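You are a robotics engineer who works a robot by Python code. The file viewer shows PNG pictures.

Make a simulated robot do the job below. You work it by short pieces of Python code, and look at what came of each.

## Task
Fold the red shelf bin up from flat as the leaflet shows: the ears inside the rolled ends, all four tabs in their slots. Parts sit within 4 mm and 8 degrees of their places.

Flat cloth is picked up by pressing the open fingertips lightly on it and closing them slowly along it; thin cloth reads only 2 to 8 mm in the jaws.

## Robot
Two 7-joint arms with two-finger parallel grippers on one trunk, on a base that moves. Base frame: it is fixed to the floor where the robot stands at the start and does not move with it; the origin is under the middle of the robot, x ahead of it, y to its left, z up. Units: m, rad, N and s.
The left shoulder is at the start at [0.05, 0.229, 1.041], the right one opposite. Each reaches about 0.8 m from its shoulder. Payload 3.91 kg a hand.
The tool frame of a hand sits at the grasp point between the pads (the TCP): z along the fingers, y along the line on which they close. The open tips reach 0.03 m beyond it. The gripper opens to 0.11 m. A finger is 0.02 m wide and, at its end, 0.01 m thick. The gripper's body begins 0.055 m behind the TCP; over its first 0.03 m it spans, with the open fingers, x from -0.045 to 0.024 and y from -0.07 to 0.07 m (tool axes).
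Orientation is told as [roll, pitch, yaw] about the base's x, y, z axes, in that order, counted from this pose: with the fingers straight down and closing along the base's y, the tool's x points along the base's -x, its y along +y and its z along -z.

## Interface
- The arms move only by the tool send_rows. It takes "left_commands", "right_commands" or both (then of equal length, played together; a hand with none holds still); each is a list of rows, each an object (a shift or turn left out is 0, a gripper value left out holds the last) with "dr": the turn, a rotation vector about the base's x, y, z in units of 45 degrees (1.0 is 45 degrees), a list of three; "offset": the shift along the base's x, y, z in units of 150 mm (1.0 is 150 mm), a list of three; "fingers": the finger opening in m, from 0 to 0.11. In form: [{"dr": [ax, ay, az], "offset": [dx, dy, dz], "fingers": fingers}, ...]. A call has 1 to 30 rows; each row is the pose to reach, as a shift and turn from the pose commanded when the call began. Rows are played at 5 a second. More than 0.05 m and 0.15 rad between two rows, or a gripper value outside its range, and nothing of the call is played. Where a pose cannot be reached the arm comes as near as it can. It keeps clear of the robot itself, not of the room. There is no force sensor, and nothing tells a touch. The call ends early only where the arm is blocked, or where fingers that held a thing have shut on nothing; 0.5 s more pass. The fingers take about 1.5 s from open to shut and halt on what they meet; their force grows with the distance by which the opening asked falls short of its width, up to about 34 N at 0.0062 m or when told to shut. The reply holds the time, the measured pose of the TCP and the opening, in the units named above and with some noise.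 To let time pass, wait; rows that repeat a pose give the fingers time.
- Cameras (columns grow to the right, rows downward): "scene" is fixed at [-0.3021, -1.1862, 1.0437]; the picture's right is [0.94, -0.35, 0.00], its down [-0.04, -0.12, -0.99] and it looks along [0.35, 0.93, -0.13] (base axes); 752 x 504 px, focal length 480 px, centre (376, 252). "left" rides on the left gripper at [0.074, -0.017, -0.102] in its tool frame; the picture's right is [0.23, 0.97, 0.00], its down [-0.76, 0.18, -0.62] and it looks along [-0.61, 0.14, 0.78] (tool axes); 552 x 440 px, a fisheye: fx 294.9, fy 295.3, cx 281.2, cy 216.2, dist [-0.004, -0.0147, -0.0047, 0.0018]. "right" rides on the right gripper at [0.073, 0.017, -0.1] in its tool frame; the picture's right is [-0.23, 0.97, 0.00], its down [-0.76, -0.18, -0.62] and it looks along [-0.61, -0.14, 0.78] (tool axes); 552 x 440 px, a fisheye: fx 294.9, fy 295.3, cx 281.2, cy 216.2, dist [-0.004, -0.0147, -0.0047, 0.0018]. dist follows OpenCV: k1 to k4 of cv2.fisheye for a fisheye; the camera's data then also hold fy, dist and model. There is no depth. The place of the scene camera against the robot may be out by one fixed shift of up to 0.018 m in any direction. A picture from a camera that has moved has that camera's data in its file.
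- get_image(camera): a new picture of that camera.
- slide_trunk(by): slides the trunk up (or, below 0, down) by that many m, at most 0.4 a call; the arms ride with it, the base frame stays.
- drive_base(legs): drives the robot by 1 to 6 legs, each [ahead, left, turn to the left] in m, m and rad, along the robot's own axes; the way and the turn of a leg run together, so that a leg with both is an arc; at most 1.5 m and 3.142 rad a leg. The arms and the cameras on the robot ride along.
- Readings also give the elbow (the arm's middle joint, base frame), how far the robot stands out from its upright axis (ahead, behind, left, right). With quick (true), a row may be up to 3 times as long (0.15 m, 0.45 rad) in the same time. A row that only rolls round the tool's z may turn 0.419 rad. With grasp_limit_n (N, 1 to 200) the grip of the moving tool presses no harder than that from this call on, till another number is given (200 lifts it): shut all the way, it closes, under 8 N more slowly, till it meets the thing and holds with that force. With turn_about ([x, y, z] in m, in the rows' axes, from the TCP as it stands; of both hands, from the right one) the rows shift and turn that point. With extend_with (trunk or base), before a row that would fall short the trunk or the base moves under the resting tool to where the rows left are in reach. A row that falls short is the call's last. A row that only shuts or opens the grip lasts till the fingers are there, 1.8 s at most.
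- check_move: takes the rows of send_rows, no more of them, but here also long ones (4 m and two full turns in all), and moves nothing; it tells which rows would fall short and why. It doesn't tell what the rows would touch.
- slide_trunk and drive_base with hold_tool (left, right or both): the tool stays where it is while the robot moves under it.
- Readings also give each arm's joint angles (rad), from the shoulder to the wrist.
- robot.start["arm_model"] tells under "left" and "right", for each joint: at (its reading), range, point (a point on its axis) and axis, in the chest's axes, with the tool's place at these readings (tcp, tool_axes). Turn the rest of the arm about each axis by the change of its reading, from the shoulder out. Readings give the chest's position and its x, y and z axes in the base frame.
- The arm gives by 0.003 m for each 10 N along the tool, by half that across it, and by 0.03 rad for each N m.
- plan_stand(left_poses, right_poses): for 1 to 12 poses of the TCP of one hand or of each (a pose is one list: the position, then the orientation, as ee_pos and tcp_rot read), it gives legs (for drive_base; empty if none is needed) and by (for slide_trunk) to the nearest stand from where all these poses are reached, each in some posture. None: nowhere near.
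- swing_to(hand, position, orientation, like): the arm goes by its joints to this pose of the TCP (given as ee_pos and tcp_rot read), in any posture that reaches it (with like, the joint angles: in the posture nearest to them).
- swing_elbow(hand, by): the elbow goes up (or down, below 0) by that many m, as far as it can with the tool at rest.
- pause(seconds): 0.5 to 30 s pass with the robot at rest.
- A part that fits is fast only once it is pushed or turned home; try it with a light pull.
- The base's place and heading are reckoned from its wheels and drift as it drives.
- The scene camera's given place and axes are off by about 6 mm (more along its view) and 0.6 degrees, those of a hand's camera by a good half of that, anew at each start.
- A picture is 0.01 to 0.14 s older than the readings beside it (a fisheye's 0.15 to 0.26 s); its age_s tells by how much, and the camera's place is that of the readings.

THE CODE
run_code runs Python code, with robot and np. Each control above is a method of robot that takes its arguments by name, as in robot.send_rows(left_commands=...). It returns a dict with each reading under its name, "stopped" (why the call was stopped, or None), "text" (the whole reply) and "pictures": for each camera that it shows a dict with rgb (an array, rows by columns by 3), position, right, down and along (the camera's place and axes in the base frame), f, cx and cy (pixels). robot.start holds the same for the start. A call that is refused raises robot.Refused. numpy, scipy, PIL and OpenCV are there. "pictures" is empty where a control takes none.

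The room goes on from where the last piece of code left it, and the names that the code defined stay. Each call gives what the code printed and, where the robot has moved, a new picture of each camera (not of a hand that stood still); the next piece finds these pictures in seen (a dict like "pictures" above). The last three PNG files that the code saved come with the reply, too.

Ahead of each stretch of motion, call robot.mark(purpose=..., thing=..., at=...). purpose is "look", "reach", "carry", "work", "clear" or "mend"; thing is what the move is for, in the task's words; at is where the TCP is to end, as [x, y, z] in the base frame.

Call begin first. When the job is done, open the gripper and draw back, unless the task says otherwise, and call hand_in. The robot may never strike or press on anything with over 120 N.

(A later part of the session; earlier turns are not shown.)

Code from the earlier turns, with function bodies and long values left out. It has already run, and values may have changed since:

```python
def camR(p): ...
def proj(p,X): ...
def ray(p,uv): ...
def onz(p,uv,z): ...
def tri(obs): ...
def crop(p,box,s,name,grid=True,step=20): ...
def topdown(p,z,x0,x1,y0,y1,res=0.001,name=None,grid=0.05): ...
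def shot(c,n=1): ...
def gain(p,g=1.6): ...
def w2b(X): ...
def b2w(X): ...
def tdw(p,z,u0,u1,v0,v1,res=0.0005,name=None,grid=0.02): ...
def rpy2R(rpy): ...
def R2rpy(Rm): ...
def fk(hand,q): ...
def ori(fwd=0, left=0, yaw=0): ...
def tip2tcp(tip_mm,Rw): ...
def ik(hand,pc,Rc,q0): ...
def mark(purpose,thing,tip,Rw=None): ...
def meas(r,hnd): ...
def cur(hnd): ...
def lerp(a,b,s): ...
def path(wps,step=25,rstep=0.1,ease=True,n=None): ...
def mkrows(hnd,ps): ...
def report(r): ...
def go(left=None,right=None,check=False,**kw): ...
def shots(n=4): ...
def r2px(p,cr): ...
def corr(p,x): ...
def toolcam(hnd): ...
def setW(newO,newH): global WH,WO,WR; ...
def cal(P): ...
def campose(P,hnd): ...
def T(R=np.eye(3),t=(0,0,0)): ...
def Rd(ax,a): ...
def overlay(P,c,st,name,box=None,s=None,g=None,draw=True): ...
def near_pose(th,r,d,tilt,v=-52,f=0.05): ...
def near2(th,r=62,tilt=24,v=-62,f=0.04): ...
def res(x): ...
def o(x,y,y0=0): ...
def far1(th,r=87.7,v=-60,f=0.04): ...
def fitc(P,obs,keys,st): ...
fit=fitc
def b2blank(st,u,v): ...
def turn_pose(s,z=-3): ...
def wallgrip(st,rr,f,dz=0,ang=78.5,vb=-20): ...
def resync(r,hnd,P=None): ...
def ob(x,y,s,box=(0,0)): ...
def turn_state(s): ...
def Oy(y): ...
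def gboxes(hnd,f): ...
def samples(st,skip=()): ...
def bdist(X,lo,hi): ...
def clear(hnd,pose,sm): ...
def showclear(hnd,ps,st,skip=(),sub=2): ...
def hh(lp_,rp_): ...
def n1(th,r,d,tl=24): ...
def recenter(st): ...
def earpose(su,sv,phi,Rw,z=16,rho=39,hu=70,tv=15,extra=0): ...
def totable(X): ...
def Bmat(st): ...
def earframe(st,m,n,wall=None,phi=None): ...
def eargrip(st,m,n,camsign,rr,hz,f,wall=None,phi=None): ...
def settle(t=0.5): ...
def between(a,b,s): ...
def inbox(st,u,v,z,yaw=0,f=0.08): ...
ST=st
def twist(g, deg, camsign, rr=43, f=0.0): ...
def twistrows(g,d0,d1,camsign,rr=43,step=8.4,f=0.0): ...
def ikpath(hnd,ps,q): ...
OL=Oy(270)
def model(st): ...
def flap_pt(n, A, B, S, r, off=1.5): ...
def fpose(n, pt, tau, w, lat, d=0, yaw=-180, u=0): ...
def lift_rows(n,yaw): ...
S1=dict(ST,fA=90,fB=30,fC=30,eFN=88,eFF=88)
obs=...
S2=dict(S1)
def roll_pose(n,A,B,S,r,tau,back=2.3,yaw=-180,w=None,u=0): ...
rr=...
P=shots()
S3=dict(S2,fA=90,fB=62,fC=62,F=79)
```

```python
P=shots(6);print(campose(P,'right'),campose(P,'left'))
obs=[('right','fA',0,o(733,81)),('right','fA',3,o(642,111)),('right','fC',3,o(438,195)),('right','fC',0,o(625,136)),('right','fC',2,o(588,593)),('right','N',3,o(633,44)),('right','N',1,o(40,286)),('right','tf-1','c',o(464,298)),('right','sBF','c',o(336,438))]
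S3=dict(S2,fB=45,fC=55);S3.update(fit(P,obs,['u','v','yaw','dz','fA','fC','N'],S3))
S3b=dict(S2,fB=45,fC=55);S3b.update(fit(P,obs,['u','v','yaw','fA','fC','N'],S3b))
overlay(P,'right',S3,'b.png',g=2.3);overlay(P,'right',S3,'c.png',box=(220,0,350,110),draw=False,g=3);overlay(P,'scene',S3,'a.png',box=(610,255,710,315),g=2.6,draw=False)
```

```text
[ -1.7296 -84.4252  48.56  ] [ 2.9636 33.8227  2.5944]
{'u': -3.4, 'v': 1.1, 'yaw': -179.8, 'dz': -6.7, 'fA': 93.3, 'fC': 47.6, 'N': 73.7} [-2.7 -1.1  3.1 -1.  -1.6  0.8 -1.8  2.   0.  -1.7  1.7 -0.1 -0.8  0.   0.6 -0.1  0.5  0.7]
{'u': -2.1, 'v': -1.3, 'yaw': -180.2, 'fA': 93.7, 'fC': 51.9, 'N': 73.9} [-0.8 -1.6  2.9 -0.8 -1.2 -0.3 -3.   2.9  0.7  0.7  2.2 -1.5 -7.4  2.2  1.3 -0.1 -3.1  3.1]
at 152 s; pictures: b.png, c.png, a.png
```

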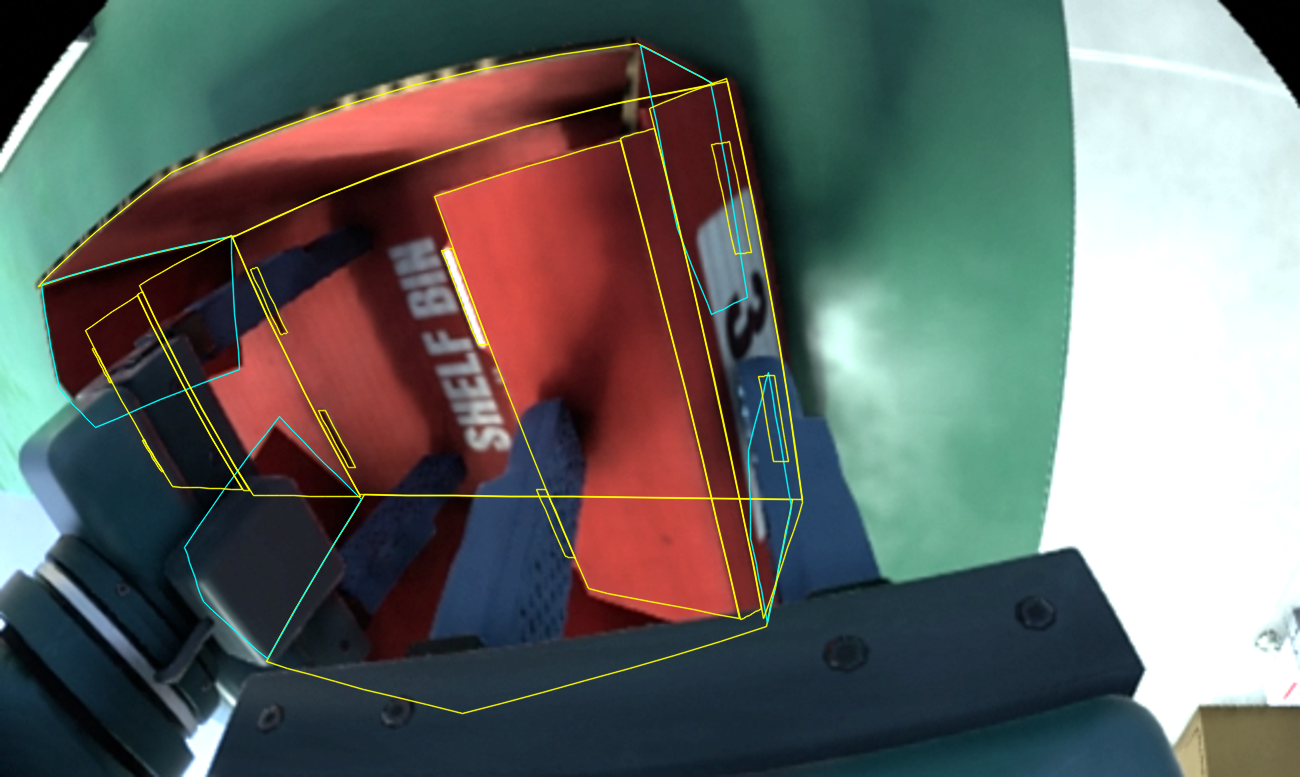

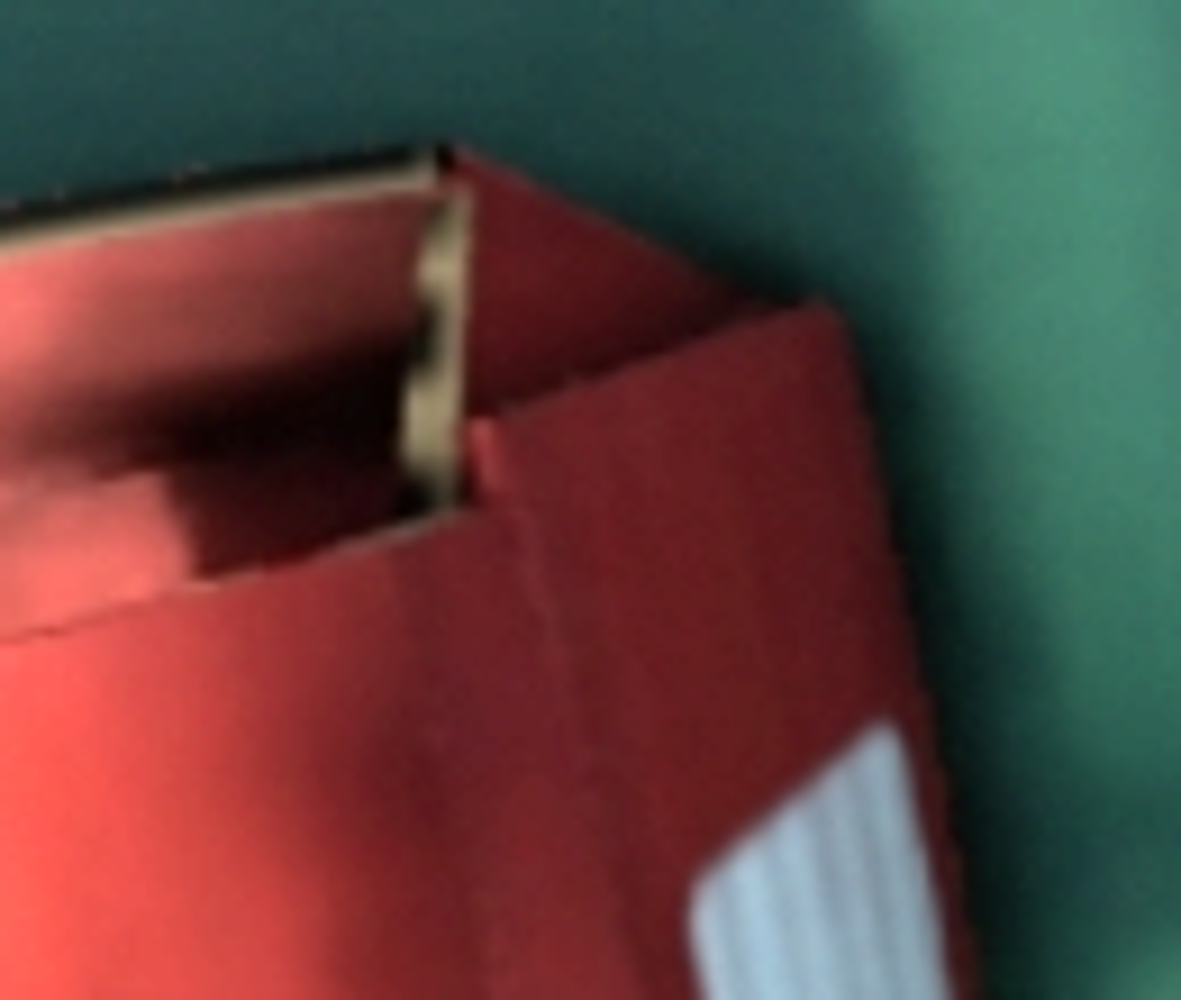

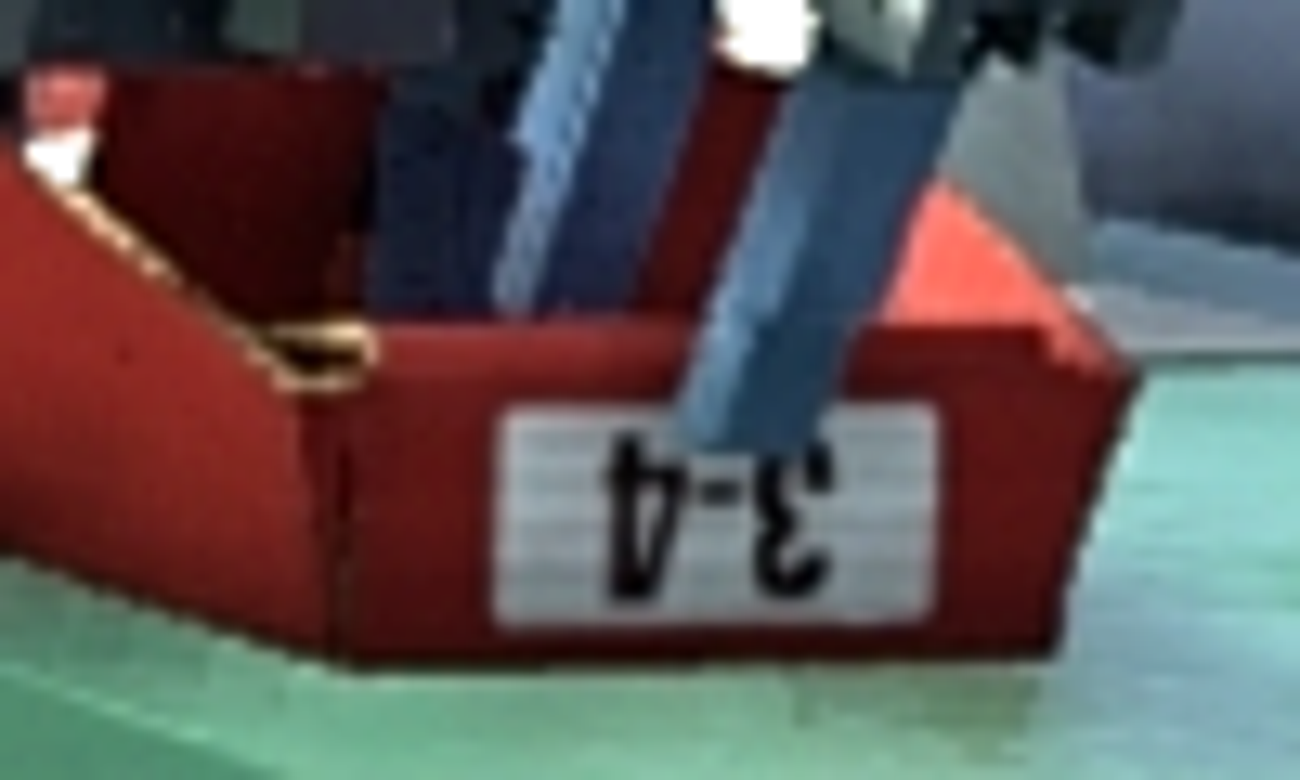

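```python
rel=roll_pose('f',87,37,74,26.5,25,w=39)
rp=path([cur('right'),(np.array([0,-87.5,48.]),ori(0,19,-180),0.039),rel],step=12,rstep=0.06)
l0=cur('left')
lp=[l0]*2+path([l0,(np.array([0,38,50.]),OL,0.084),(np.array([1,60,98.]),OL,0.092),(np.array([2,85,109.]),OL,0.096),(np.array([2,104.5,105.]),OL,0.096)],step=25)
S4=dict(ST,N=74,F=77.5,fA=87,fB=37,fC=37,eFN=88,eFF=88)
showclear('left',lp,S4,skip=('floor',));showclear('left',lp,dict(S4,N=77,F=81),skip=('floor',))
for p in rp: print(np.round(p[0],1),p[2])
go(left=lp+[(np.array([0,104.5,88.]),OL,0.08)],right=rp,check=True);
```

```text
left 11.3 fin-1 F | 11.3 fin-1 F | 12.6 tip-1 F | 16 tip-1 F | 21.1 tip-1 F | 25.3 tip-1 F | 28.4 tip-1 F | 23.5 tip-1 eBF | 9.6 tip+1 eBN | 6.5 tip+1 eBN
left 6.8 body F | 6.8 body F | 7.9 body F | 12.8 body F | 18 fin-1 F | 20.9 fin-1 F | 23.8 tip-1 F | 22.7 tip-1 eBF | 10.2 tip+1 eBN | 7.1 tip+1 eBN
[  0.  -87.3  40.5] 0.03764867662667827
[  0.  -88.7  50.3] 0.039
[  0.  -92.4  57.2] 0.039
[  0.  -94.2  60.6] 0.039
11 rows: every row is in reach
at 152 s; pictures: scene
```

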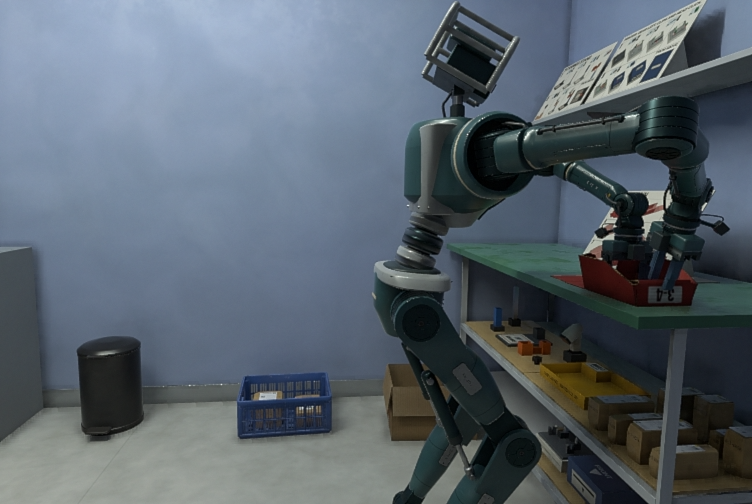

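```python
mark('reach','ears of the side walls',lp[-1][0],lp[-1][1])
r=go(left=[l0]+lp,right=rp)
P=shots()
overlay(P,'scene',S4,'a.png',box=(560,215,720,320),g=2.0);overlay(P,'right',S4,'b.png',g=2.3);overlay(P,'left',S4,'c.png',g=2.3)
```

```text
["left joints allow a turn about the tool's z of: [5.934, -0.175]", "right joints allow a turn about the tool's z of: [2.618, -3.491]"]
left tip [  2.6 105.  105.4] err [0.6 0.5 0.4] rot err [ 0.1  0.3 -0. ] grip 0.097 q [1.923, 0.051, -2.011, 1.489, -1.155, 1.211, 2.854]
right tip [  0.5 -93.2  59.7] err [ 0.5  1.  -0.9] rot err [-0.2 -0.3  0.4] grip 0.0399 q [1.744, 1.108, -1.993, 1.815, -1.176, 1.038, 0.529]
t 155.5 stopped None chest [-440.   145.4  324. ]
at 155 s; pictures: scene, right, left, a.png, b.png, c.png
```

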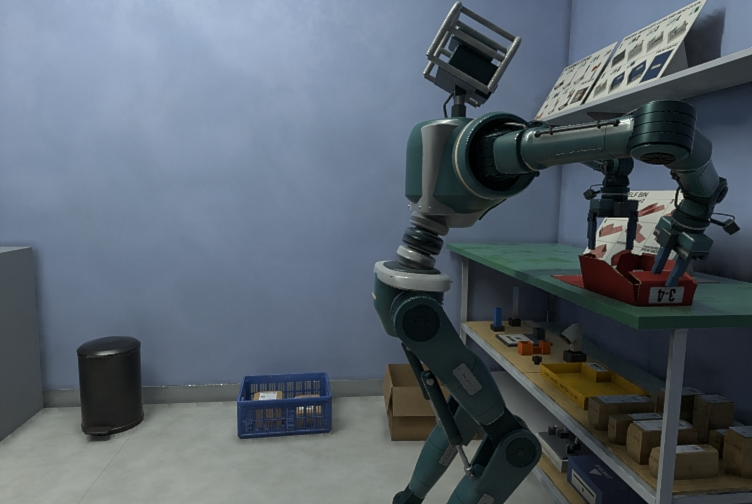

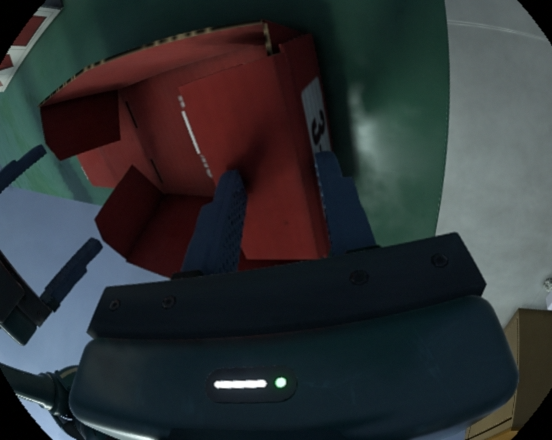

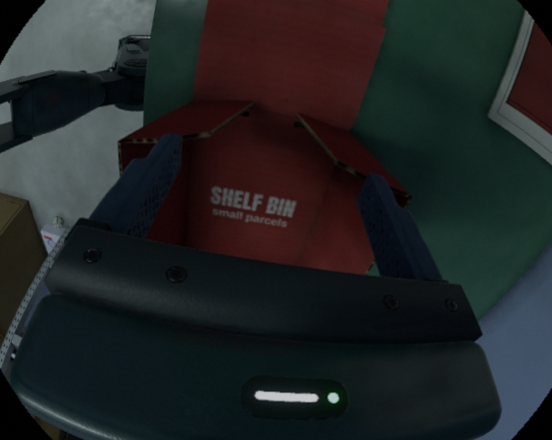

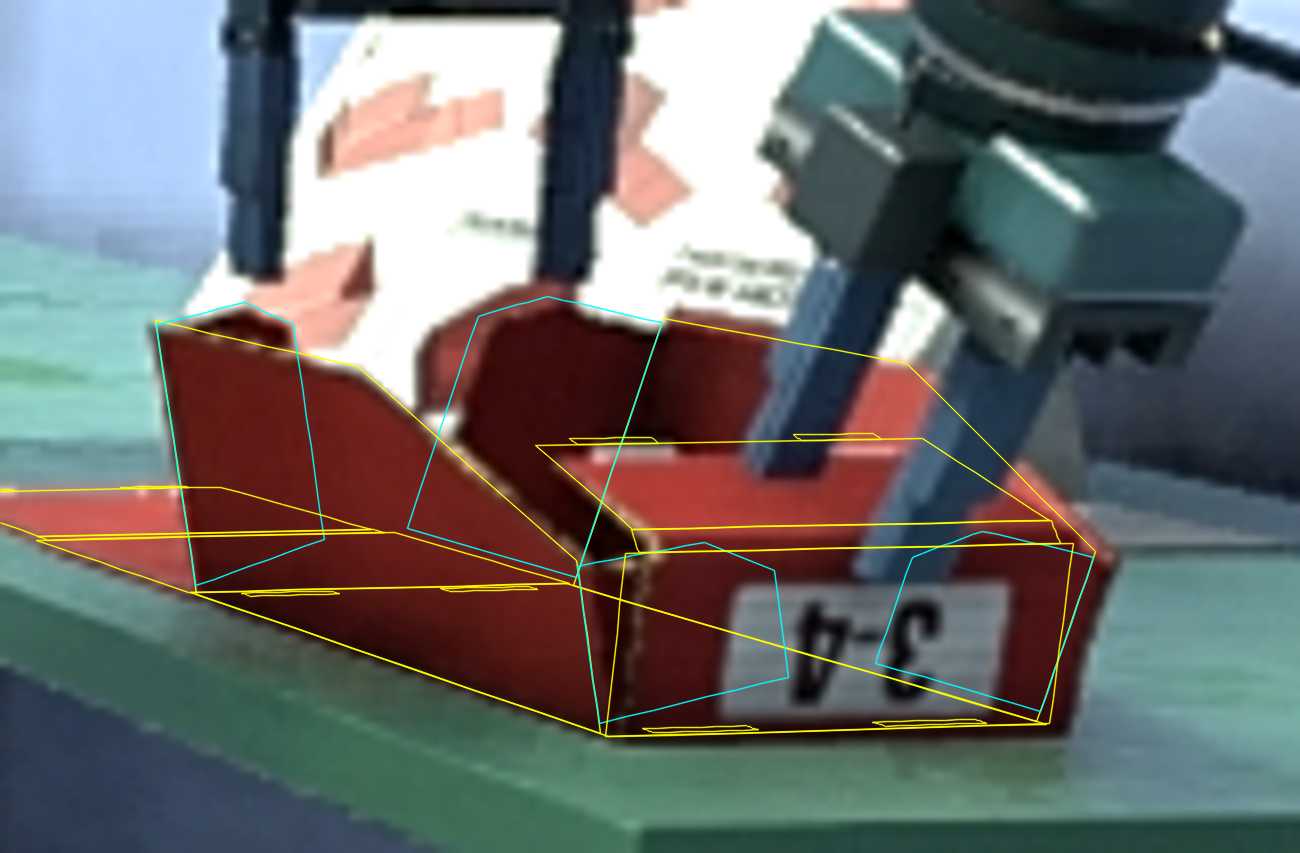

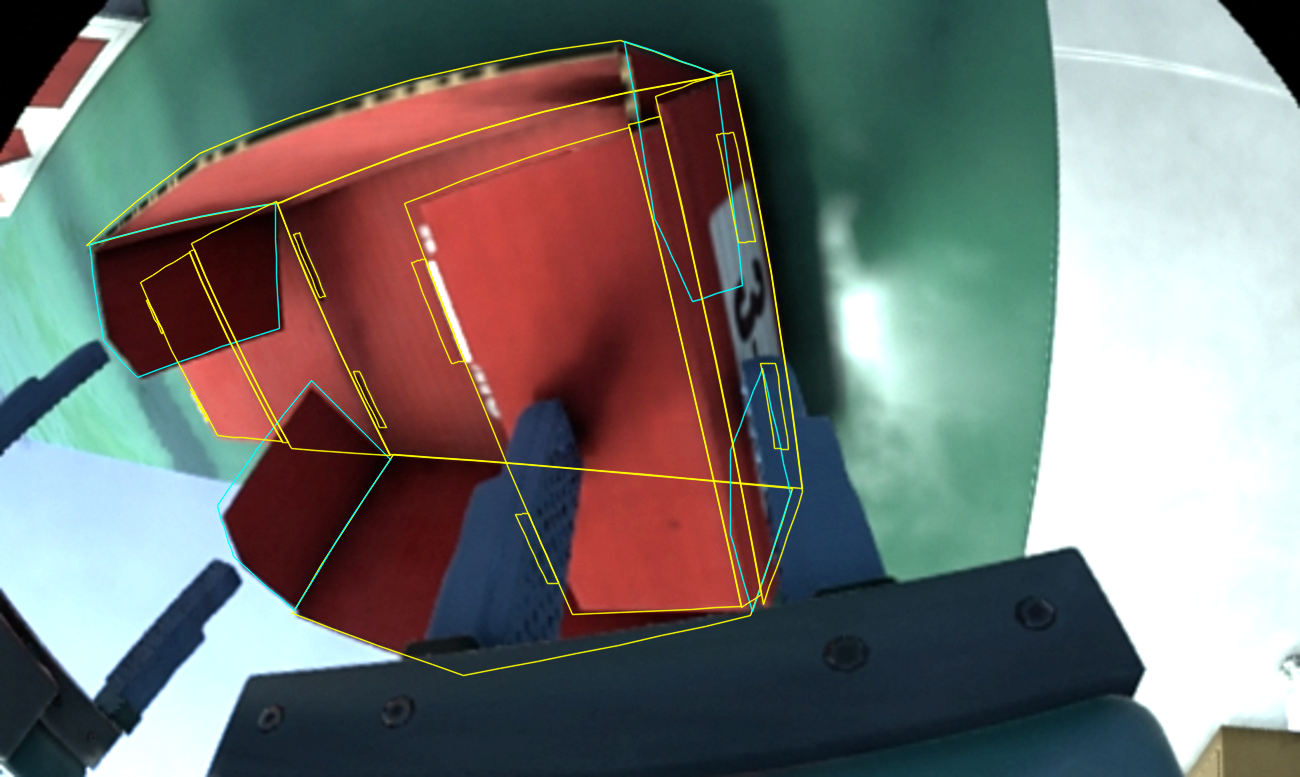

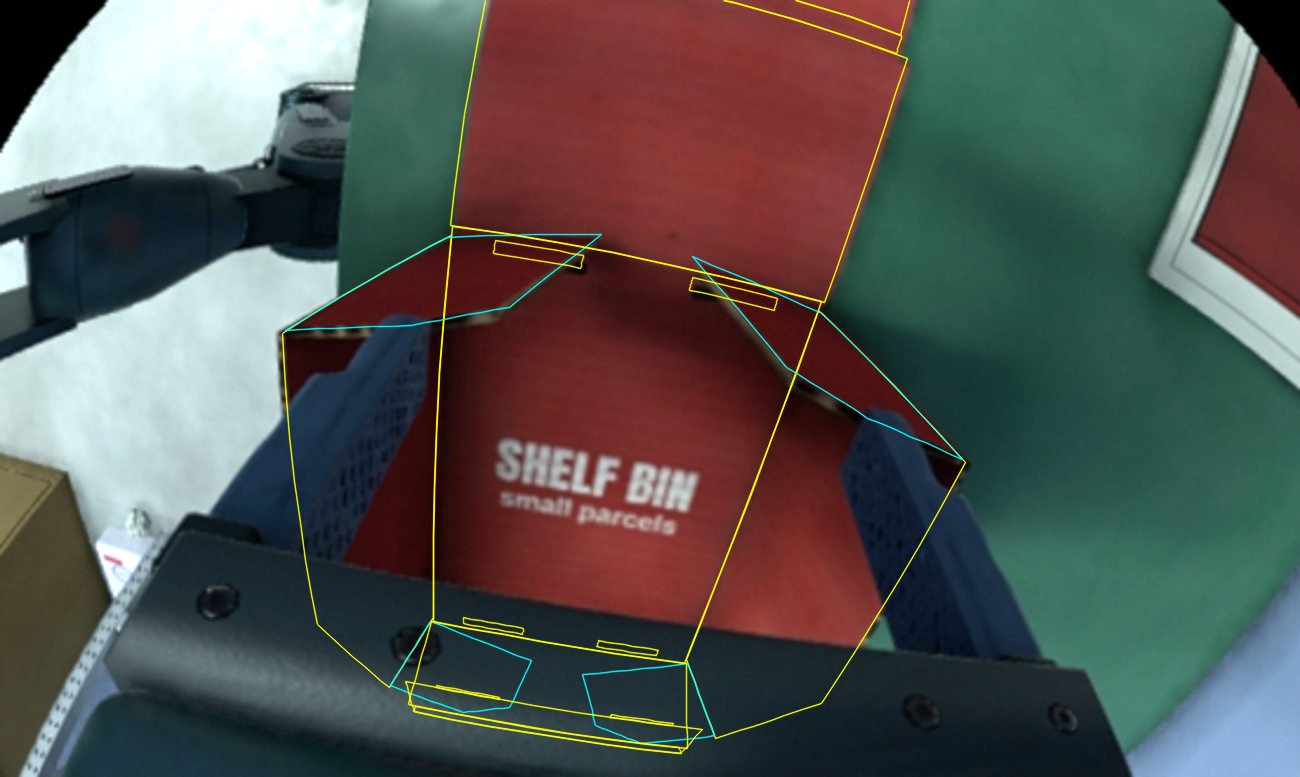

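```python
P=shots(6);print(campose(P,'right'),campose(P,'left'))
overlay(P,'left',S4,'c.png',box=(100,80,430,230),g=2.8,draw=False)
obs=[('left','F',1,o(282,335)),('left','N',1,o(965,466)),('left','eBF',3,o(494,320)),('left','eBN',3,o(789,378)),('left','eBF',4,o(597,239)),('left','eBN',4,o(697,268)),('left','bA',3,o(909,61)),('left','bA',0,o(829,303)),('left','bA',1,o(450,232))]
S5=dict(S4);S5.update(fit(P,obs,['u','v','yaw','N','F','eBN','eBF'],S4))
m=model(S5);print(m['eBN'][2],m['eBF'][2])
overlay(P,'left',S5,'b.png',box=(100,80,430,230),g=2.8)
```

```text
[ -0.56   -92.0841  60.9575] [  4.1835 104.3316 103.9379]
{'u': 1.9, 'v': -1.4, 'yaw': -179.6, 'N': 73.8, 'F': 75.1, 'eBN': 77.4, 'eBF': 76.6} [-2.6  1.1  1.4  0.   1.3 -1.4 -0.4  0.1  2.1  1.6 -1.8 -1.4 -0.4  0.1 -1.   1.1  1.1 -0.4]
[ 58.0036 106.0703  97.1194] [-53.5952 105.88    96.83  ]
at 155 s; pictures: c.png, b.png
```

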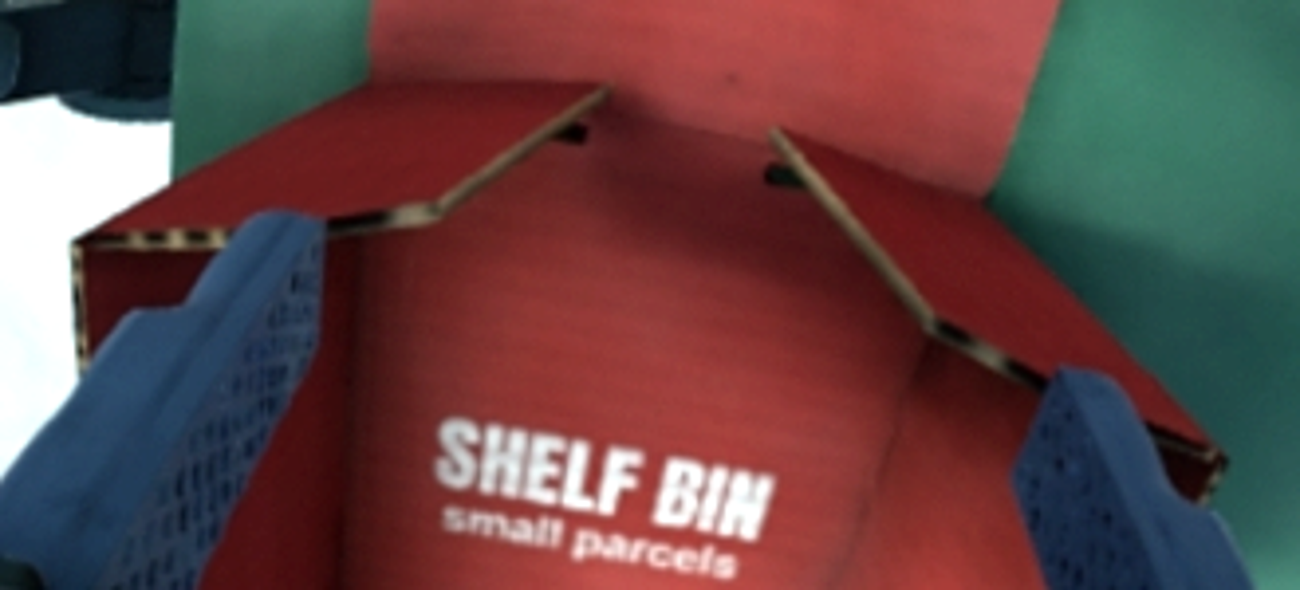

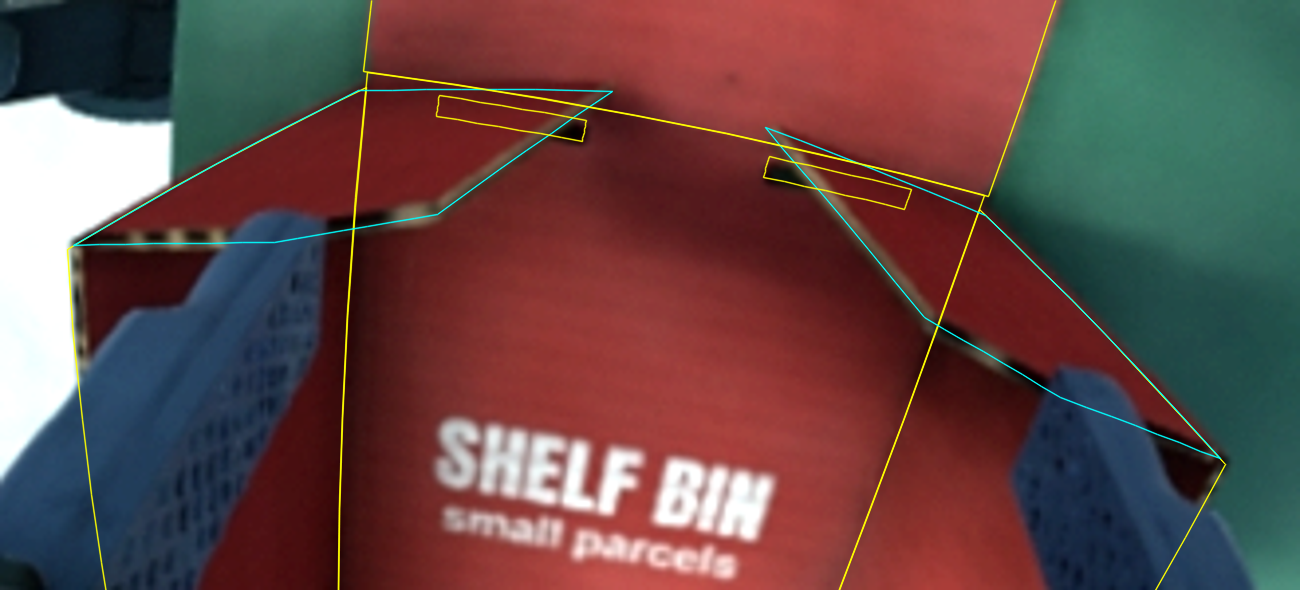

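```python
def earhold(th,press=3.5,u=0,v=103.5):
    t=np.radians(th);uu=67+89*np.cos(t)-36.2*np.sin(t);z=1.5+89*np.sin(t)+36.2*np.cos(t)
    return (np.array([u,v,z-press]),OL,(2*uu-10)/1000)
lp=[earhold(75,-3),earhold(75,2),earhold(75,3.5)]+[earhold(t) for t in (77,80,83,86,88,89.5)]
for p in lp: print(np.round(p[0],1),round(p[2],4))
mark('work','side walls of the shelf bin',lp[-1][0],lp[-1][1])
r=go(left=lp)
P=shots()
S5=dict(S4,N=89,F=89,fA=86,fB=40,fC=40,eBN=78,eBF=78)
overlay(P,'scene',S5,'a.png',box=(560,215,720,320),g=2.0);overlay(P,'right',S5,'b.png',g=2.3);overlay(P,'left',S5,'c.png',g=2.3)
```

```text
[  0.  103.5  99.8] 0.1001
[  0.  103.5  94.8] 0.1001
[  0.  103.5  93.3] 0.1001
[  0.  103.5  92.9] 0.0935
[  0.  103.5  91.9] 0.0836
[  0.  103.5  90.7] 0.0738
[  0.  103.5  89.3] 0.0642
[  0.  103.5  88.2] 0.0579
[  0.  103.5  87.3] 0.0532
["left joints allow a turn about the tool's z of: [5.934, -0.175]"]
left tip [  0.8 103.   91.7] err [ 0.8 -0.5  4.4] rot err [ 0.1 -0.3  0.1] grip 0.0523 q [1.906, 0.04, -2.026, 1.497, -1.178, 1.183, 2.875]
right tip [  0.1 -94.8  60. ] err [ 0.1 -0.6 -0.6] rot err [-0.2 -0.3  0.4] grip 0.0399 q [1.742, 1.108, -1.993, 1.815, -1.176, 1.038, 0.527]
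t 157.8 stopped None chest [-439.5  144.9  323.7]
at 158 s; pictures: scene, left, a.png, b.png, c.png
```

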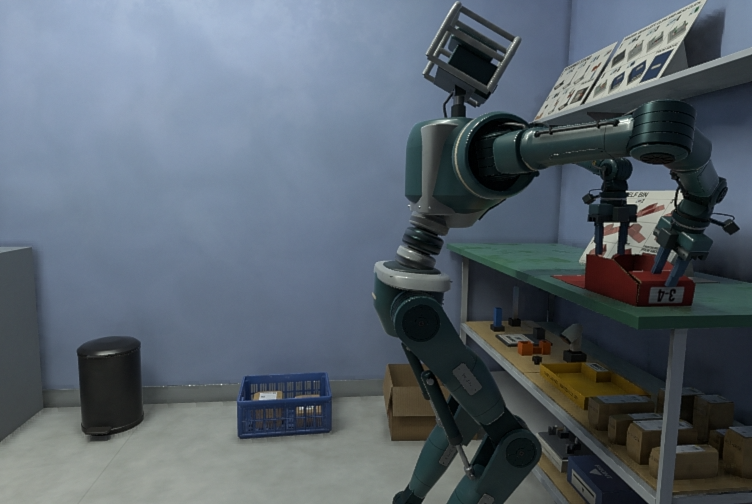

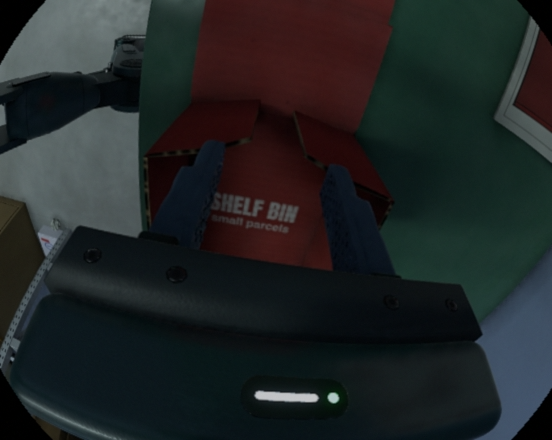

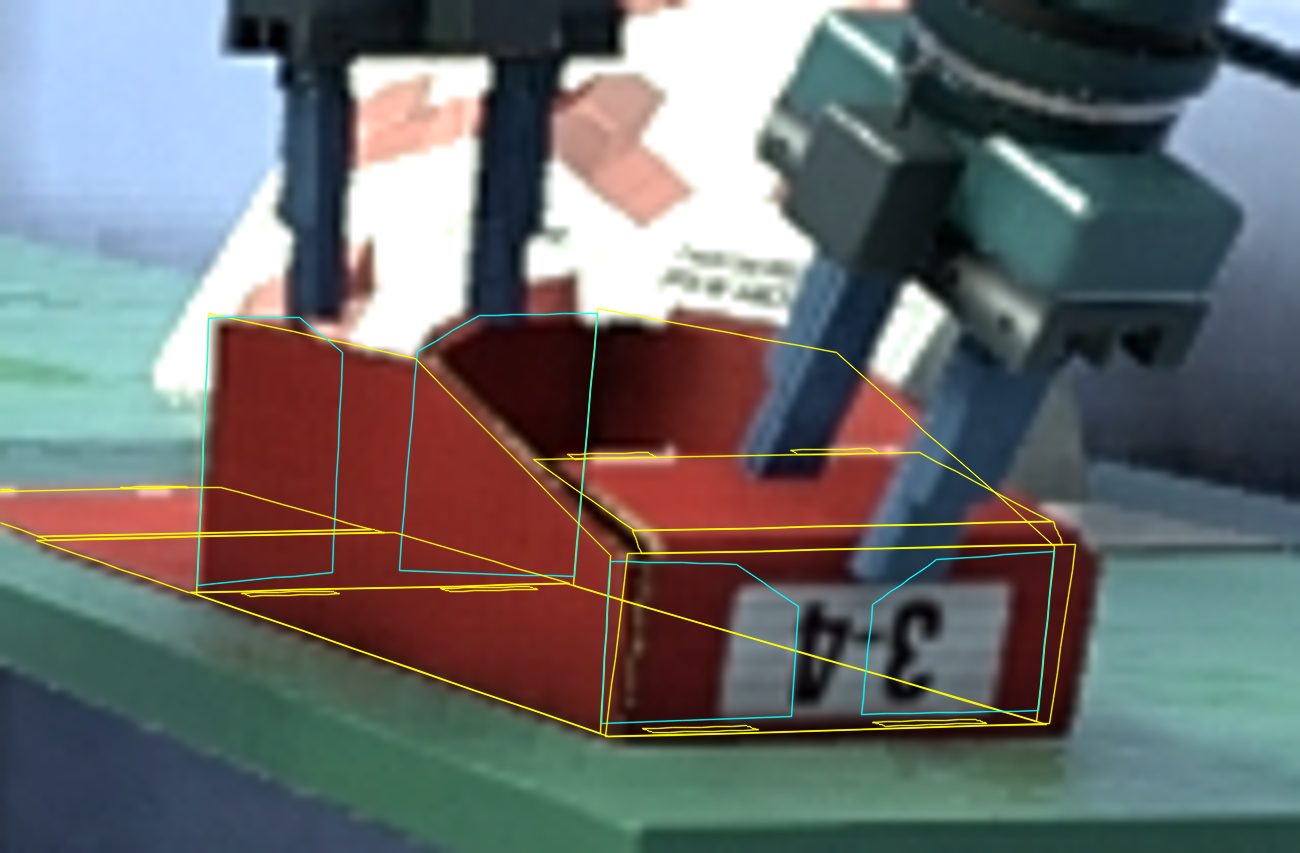

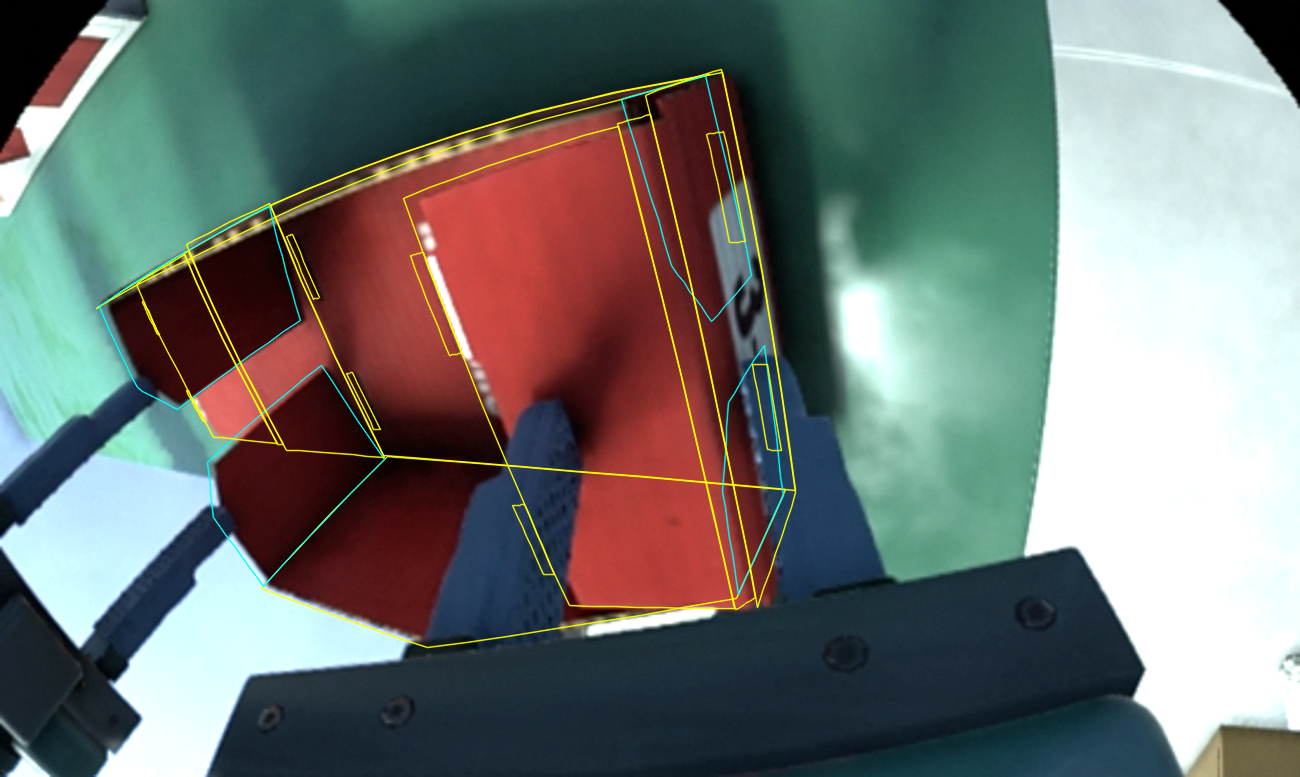

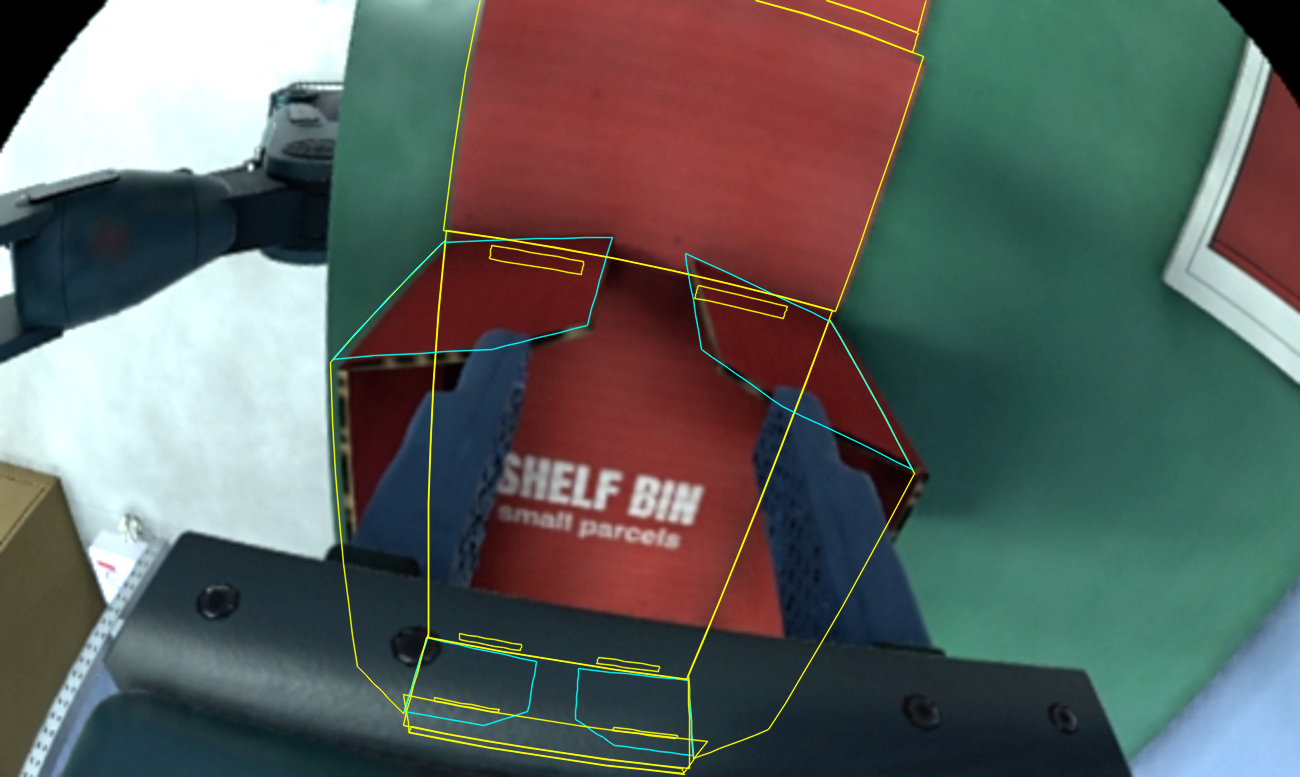

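```python
P=shots(6);print(campose(P,'right'),campose(P,'left'))
obs=[('left','F',1,o(341,369)),('left','N',1,o(924,475)),('left','eBF',3,o(588,331)),('left','eBN',3,o(720,369)),('left','eBF',4,o(607,241)),('left','eBN',4,o(692,266)),('left','bA',3,o(925,60)),('left','bA',0,o(838,316)),('left','bA',1,o(441,238))]
S6=dict(S5);S6.update(fit(P,obs,['u','v','yaw','N','F','eBN','eBF'],S5));fit(P,obs,['u','v','yaw','dz','N','F','eBN','eBF'],S5)
overlay(P,'left',S6,'c.png',box=(100,0,430,230),g=2.8)
overlay(P,'right',S6,'b.png',box=(140,10,380,290),g=2.6,draw=False)
overlay(P,'scene',S5,'a.png',box=(570,235,710,320),g=2.4,draw=False)
```

```text
[ -1.4083 -93.9155  58.9135] [  2.586  102.2938  92.0739]
{'u': 1.3, 'v': -1.7, 'yaw': -179.6, 'N': 86.4, 'F': 89.6, 'eBN': 79.0, 'eBF': 77.4} [-1.8  1.   2.2  2.6  1.6 -0.1 -1.5 -0.9  2.5  0.  -2.8 -1.2 -1.   0.  -0.9 -0.6  1.6 -0.7]
{'u': 1.6, 'v': -2.2, 'yaw': -179.6, 'dz': -1.1, 'N': 86.2, 'F': 89.2, 'eBN': 79.0, 'eBF': 77.4} [-1.3  0.6  1.8  1.8  1.1 -0.3 -1.1 -0.8  2.7  0.3 -2.7 -1.  -1.7  0.6 -1.3 -0.6  2.3 -0.5]
at 158 s; pictures: c.png, b.png, a.png
```

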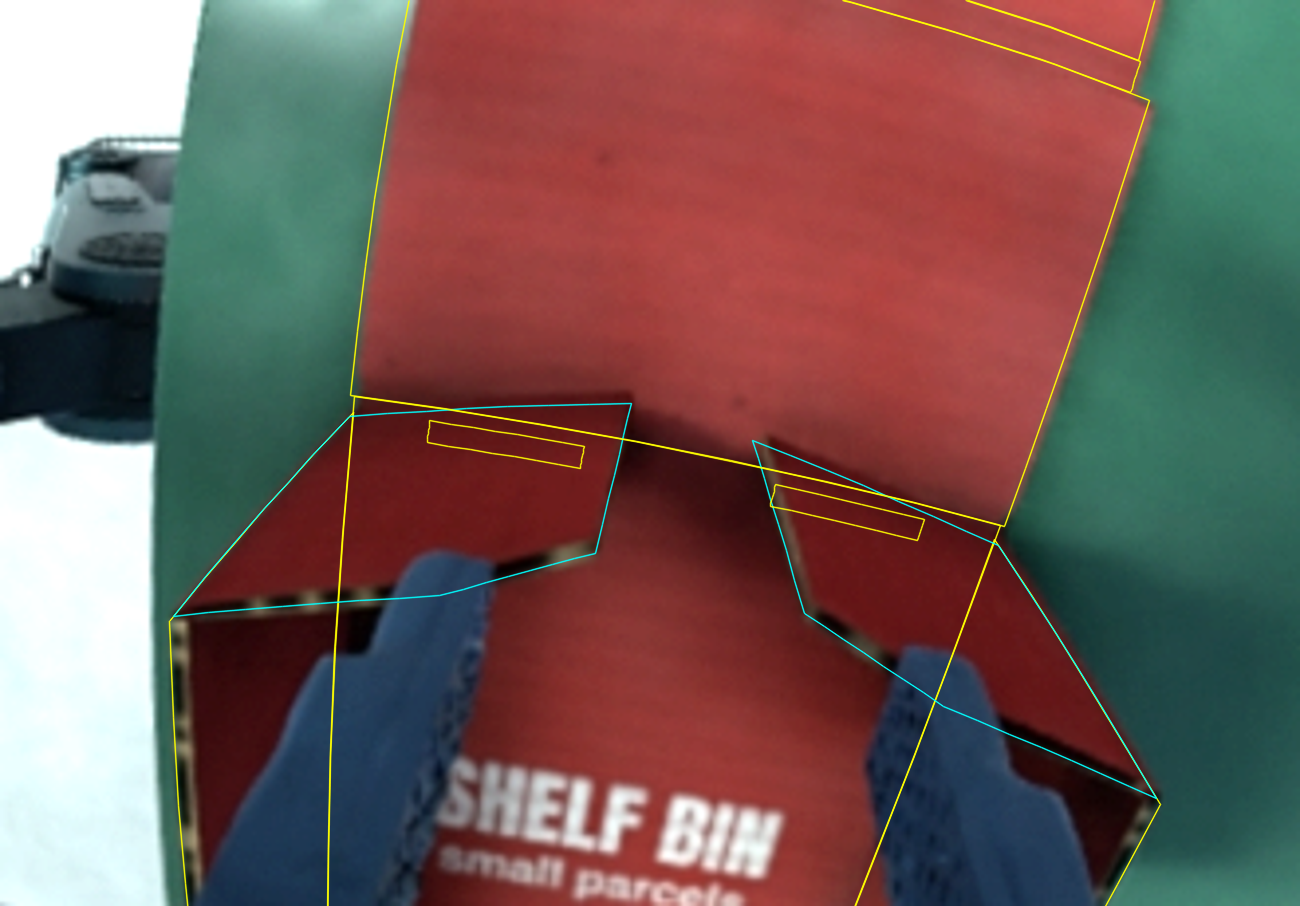

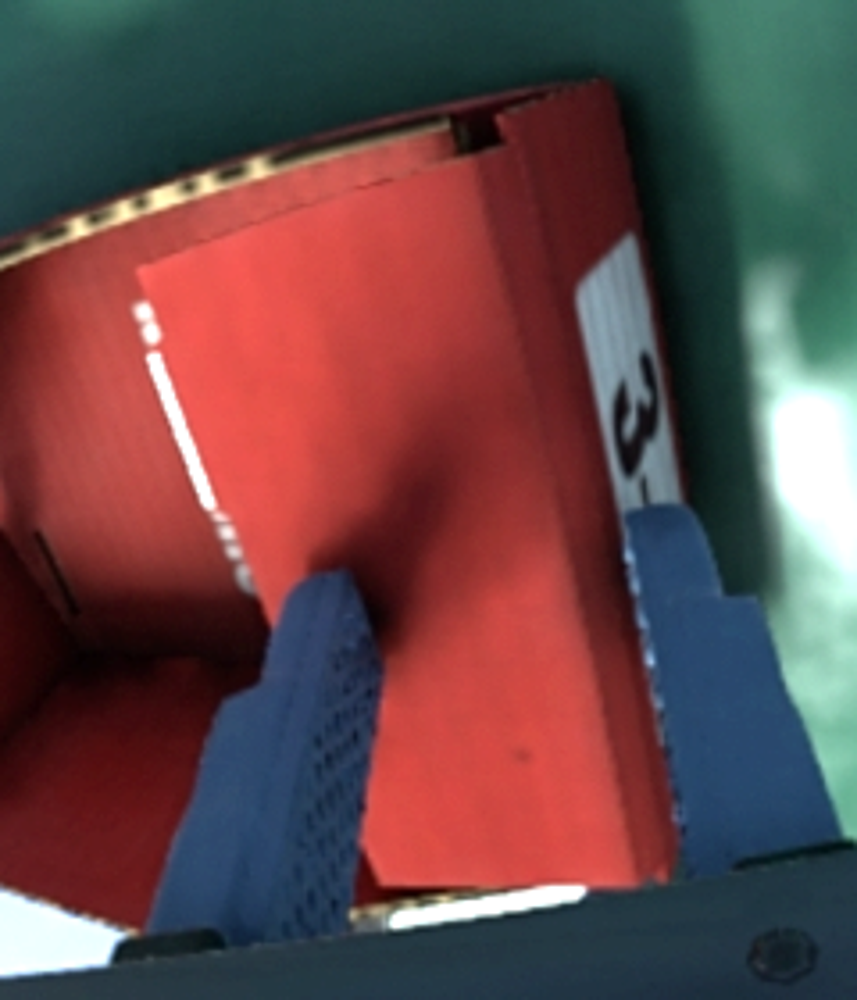

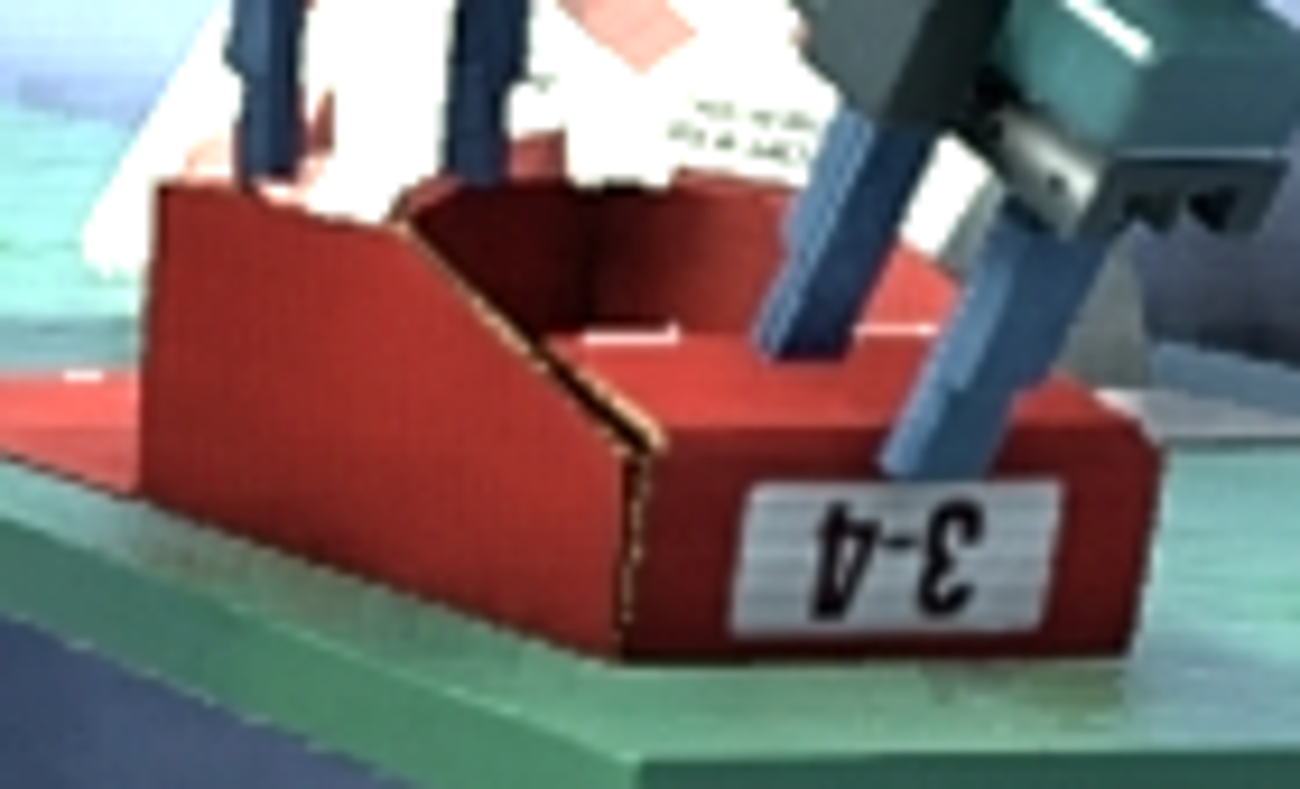

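```python
def sh(p,d): return (p[0]+np.array(d,float),p[1],p[2])
rr=[sh(roll_pose('f',A,B,S_,28,tau,back=bk),(0,-1.3,0)) for A,B,S_,tau,bk in ((86.5,43,85,25,5.5),(87.5,48,96,24,4),(88,54,108,22,3.5),(88.5,60,120,18,3),(89,66,131,14,2.6),(89,70,139,10,2.4))]
l0=cur('left');l1=(np.array([-2,103.3,86.3]),OL,0.0495)
lp=[l0,l0,l0,lerp(l0,l1,.5)[:2]+(l1[2],),l1,l1]
for p in rr:
    l=p[1][:,1]*p[2]*500;print(np.round(p[0],1),round(p[2],4),np.round(p[0]+l,1),np.round(p[0]-l,1))
mark('work','inner panel of the low end wall',rr[-1][0],rr[-1][1])
r=go(left=lp,right=rr)
P=shots()
S7=dict(S6,u=0,v=-1.5,yaw=-180,N=89,fA=89,fB=70,fC=69)
overlay(P,'scene',S7,'a.png',box=(570,235,710,320),g=2.4,draw=False);overlay(P,'right',S7,'b.png',g=2.3);overlay(P,'right',S7,'c.png',box=(140,10,380,290),g=2.6,draw=False)
```

```text
[  0. -92.  56.] 0.0378 [   0.  -109.1   48. ] [ -0.  -74.8  64. ]
[  0.  -90.2  49.9] 0.0381 [   0.  -107.6   42.2] [ -0.  -72.8  57.7]
[  0.  -89.8  44.1] 0.0372 [   0.  -107.1   37.1] [ -0.  -72.6  51. ]
[  0.  -90.2  39.3] 0.0346 [   0.  -106.6   33.9] [ -0.  -73.7  44.6]
[  0.  -91.1  35.3] 0.0314 [   0.  -106.3   31.5] [ -0.  -75.8  39.1]
[  0.  -92.2  33.2] 0.0283 [   0.  -106.1   30.8] [ -0.  -78.2  35.7]
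["left joints allow a turn about the tool's z of: [5.934, -0.175]", "right joints allow a turn about the tool's z of: [2.269, -3.665]"]
left tip [  0.4 102.2  92. ] err [ 2.4 -1.1  5.7] rot err [ 0.1 -0.2  0.3] grip 0.0489 q [1.918, 0.038, -2.035, 1.499, -1.161, 1.178, 2.873]
right tip [  0.4 -91.6  35. ] err [0.4 0.6 1.8] rot err [-0.2  0.1 -0.2] grip 0.0286 q [1.822, 0.949, -2.124, 1.852, -1.393, 1.073, 0.799]
t 159.6 stopped None chest [-438.9  145.9  322.2]
at 160 s; pictures: scene, right, left, a.png, b.png, c.png
```

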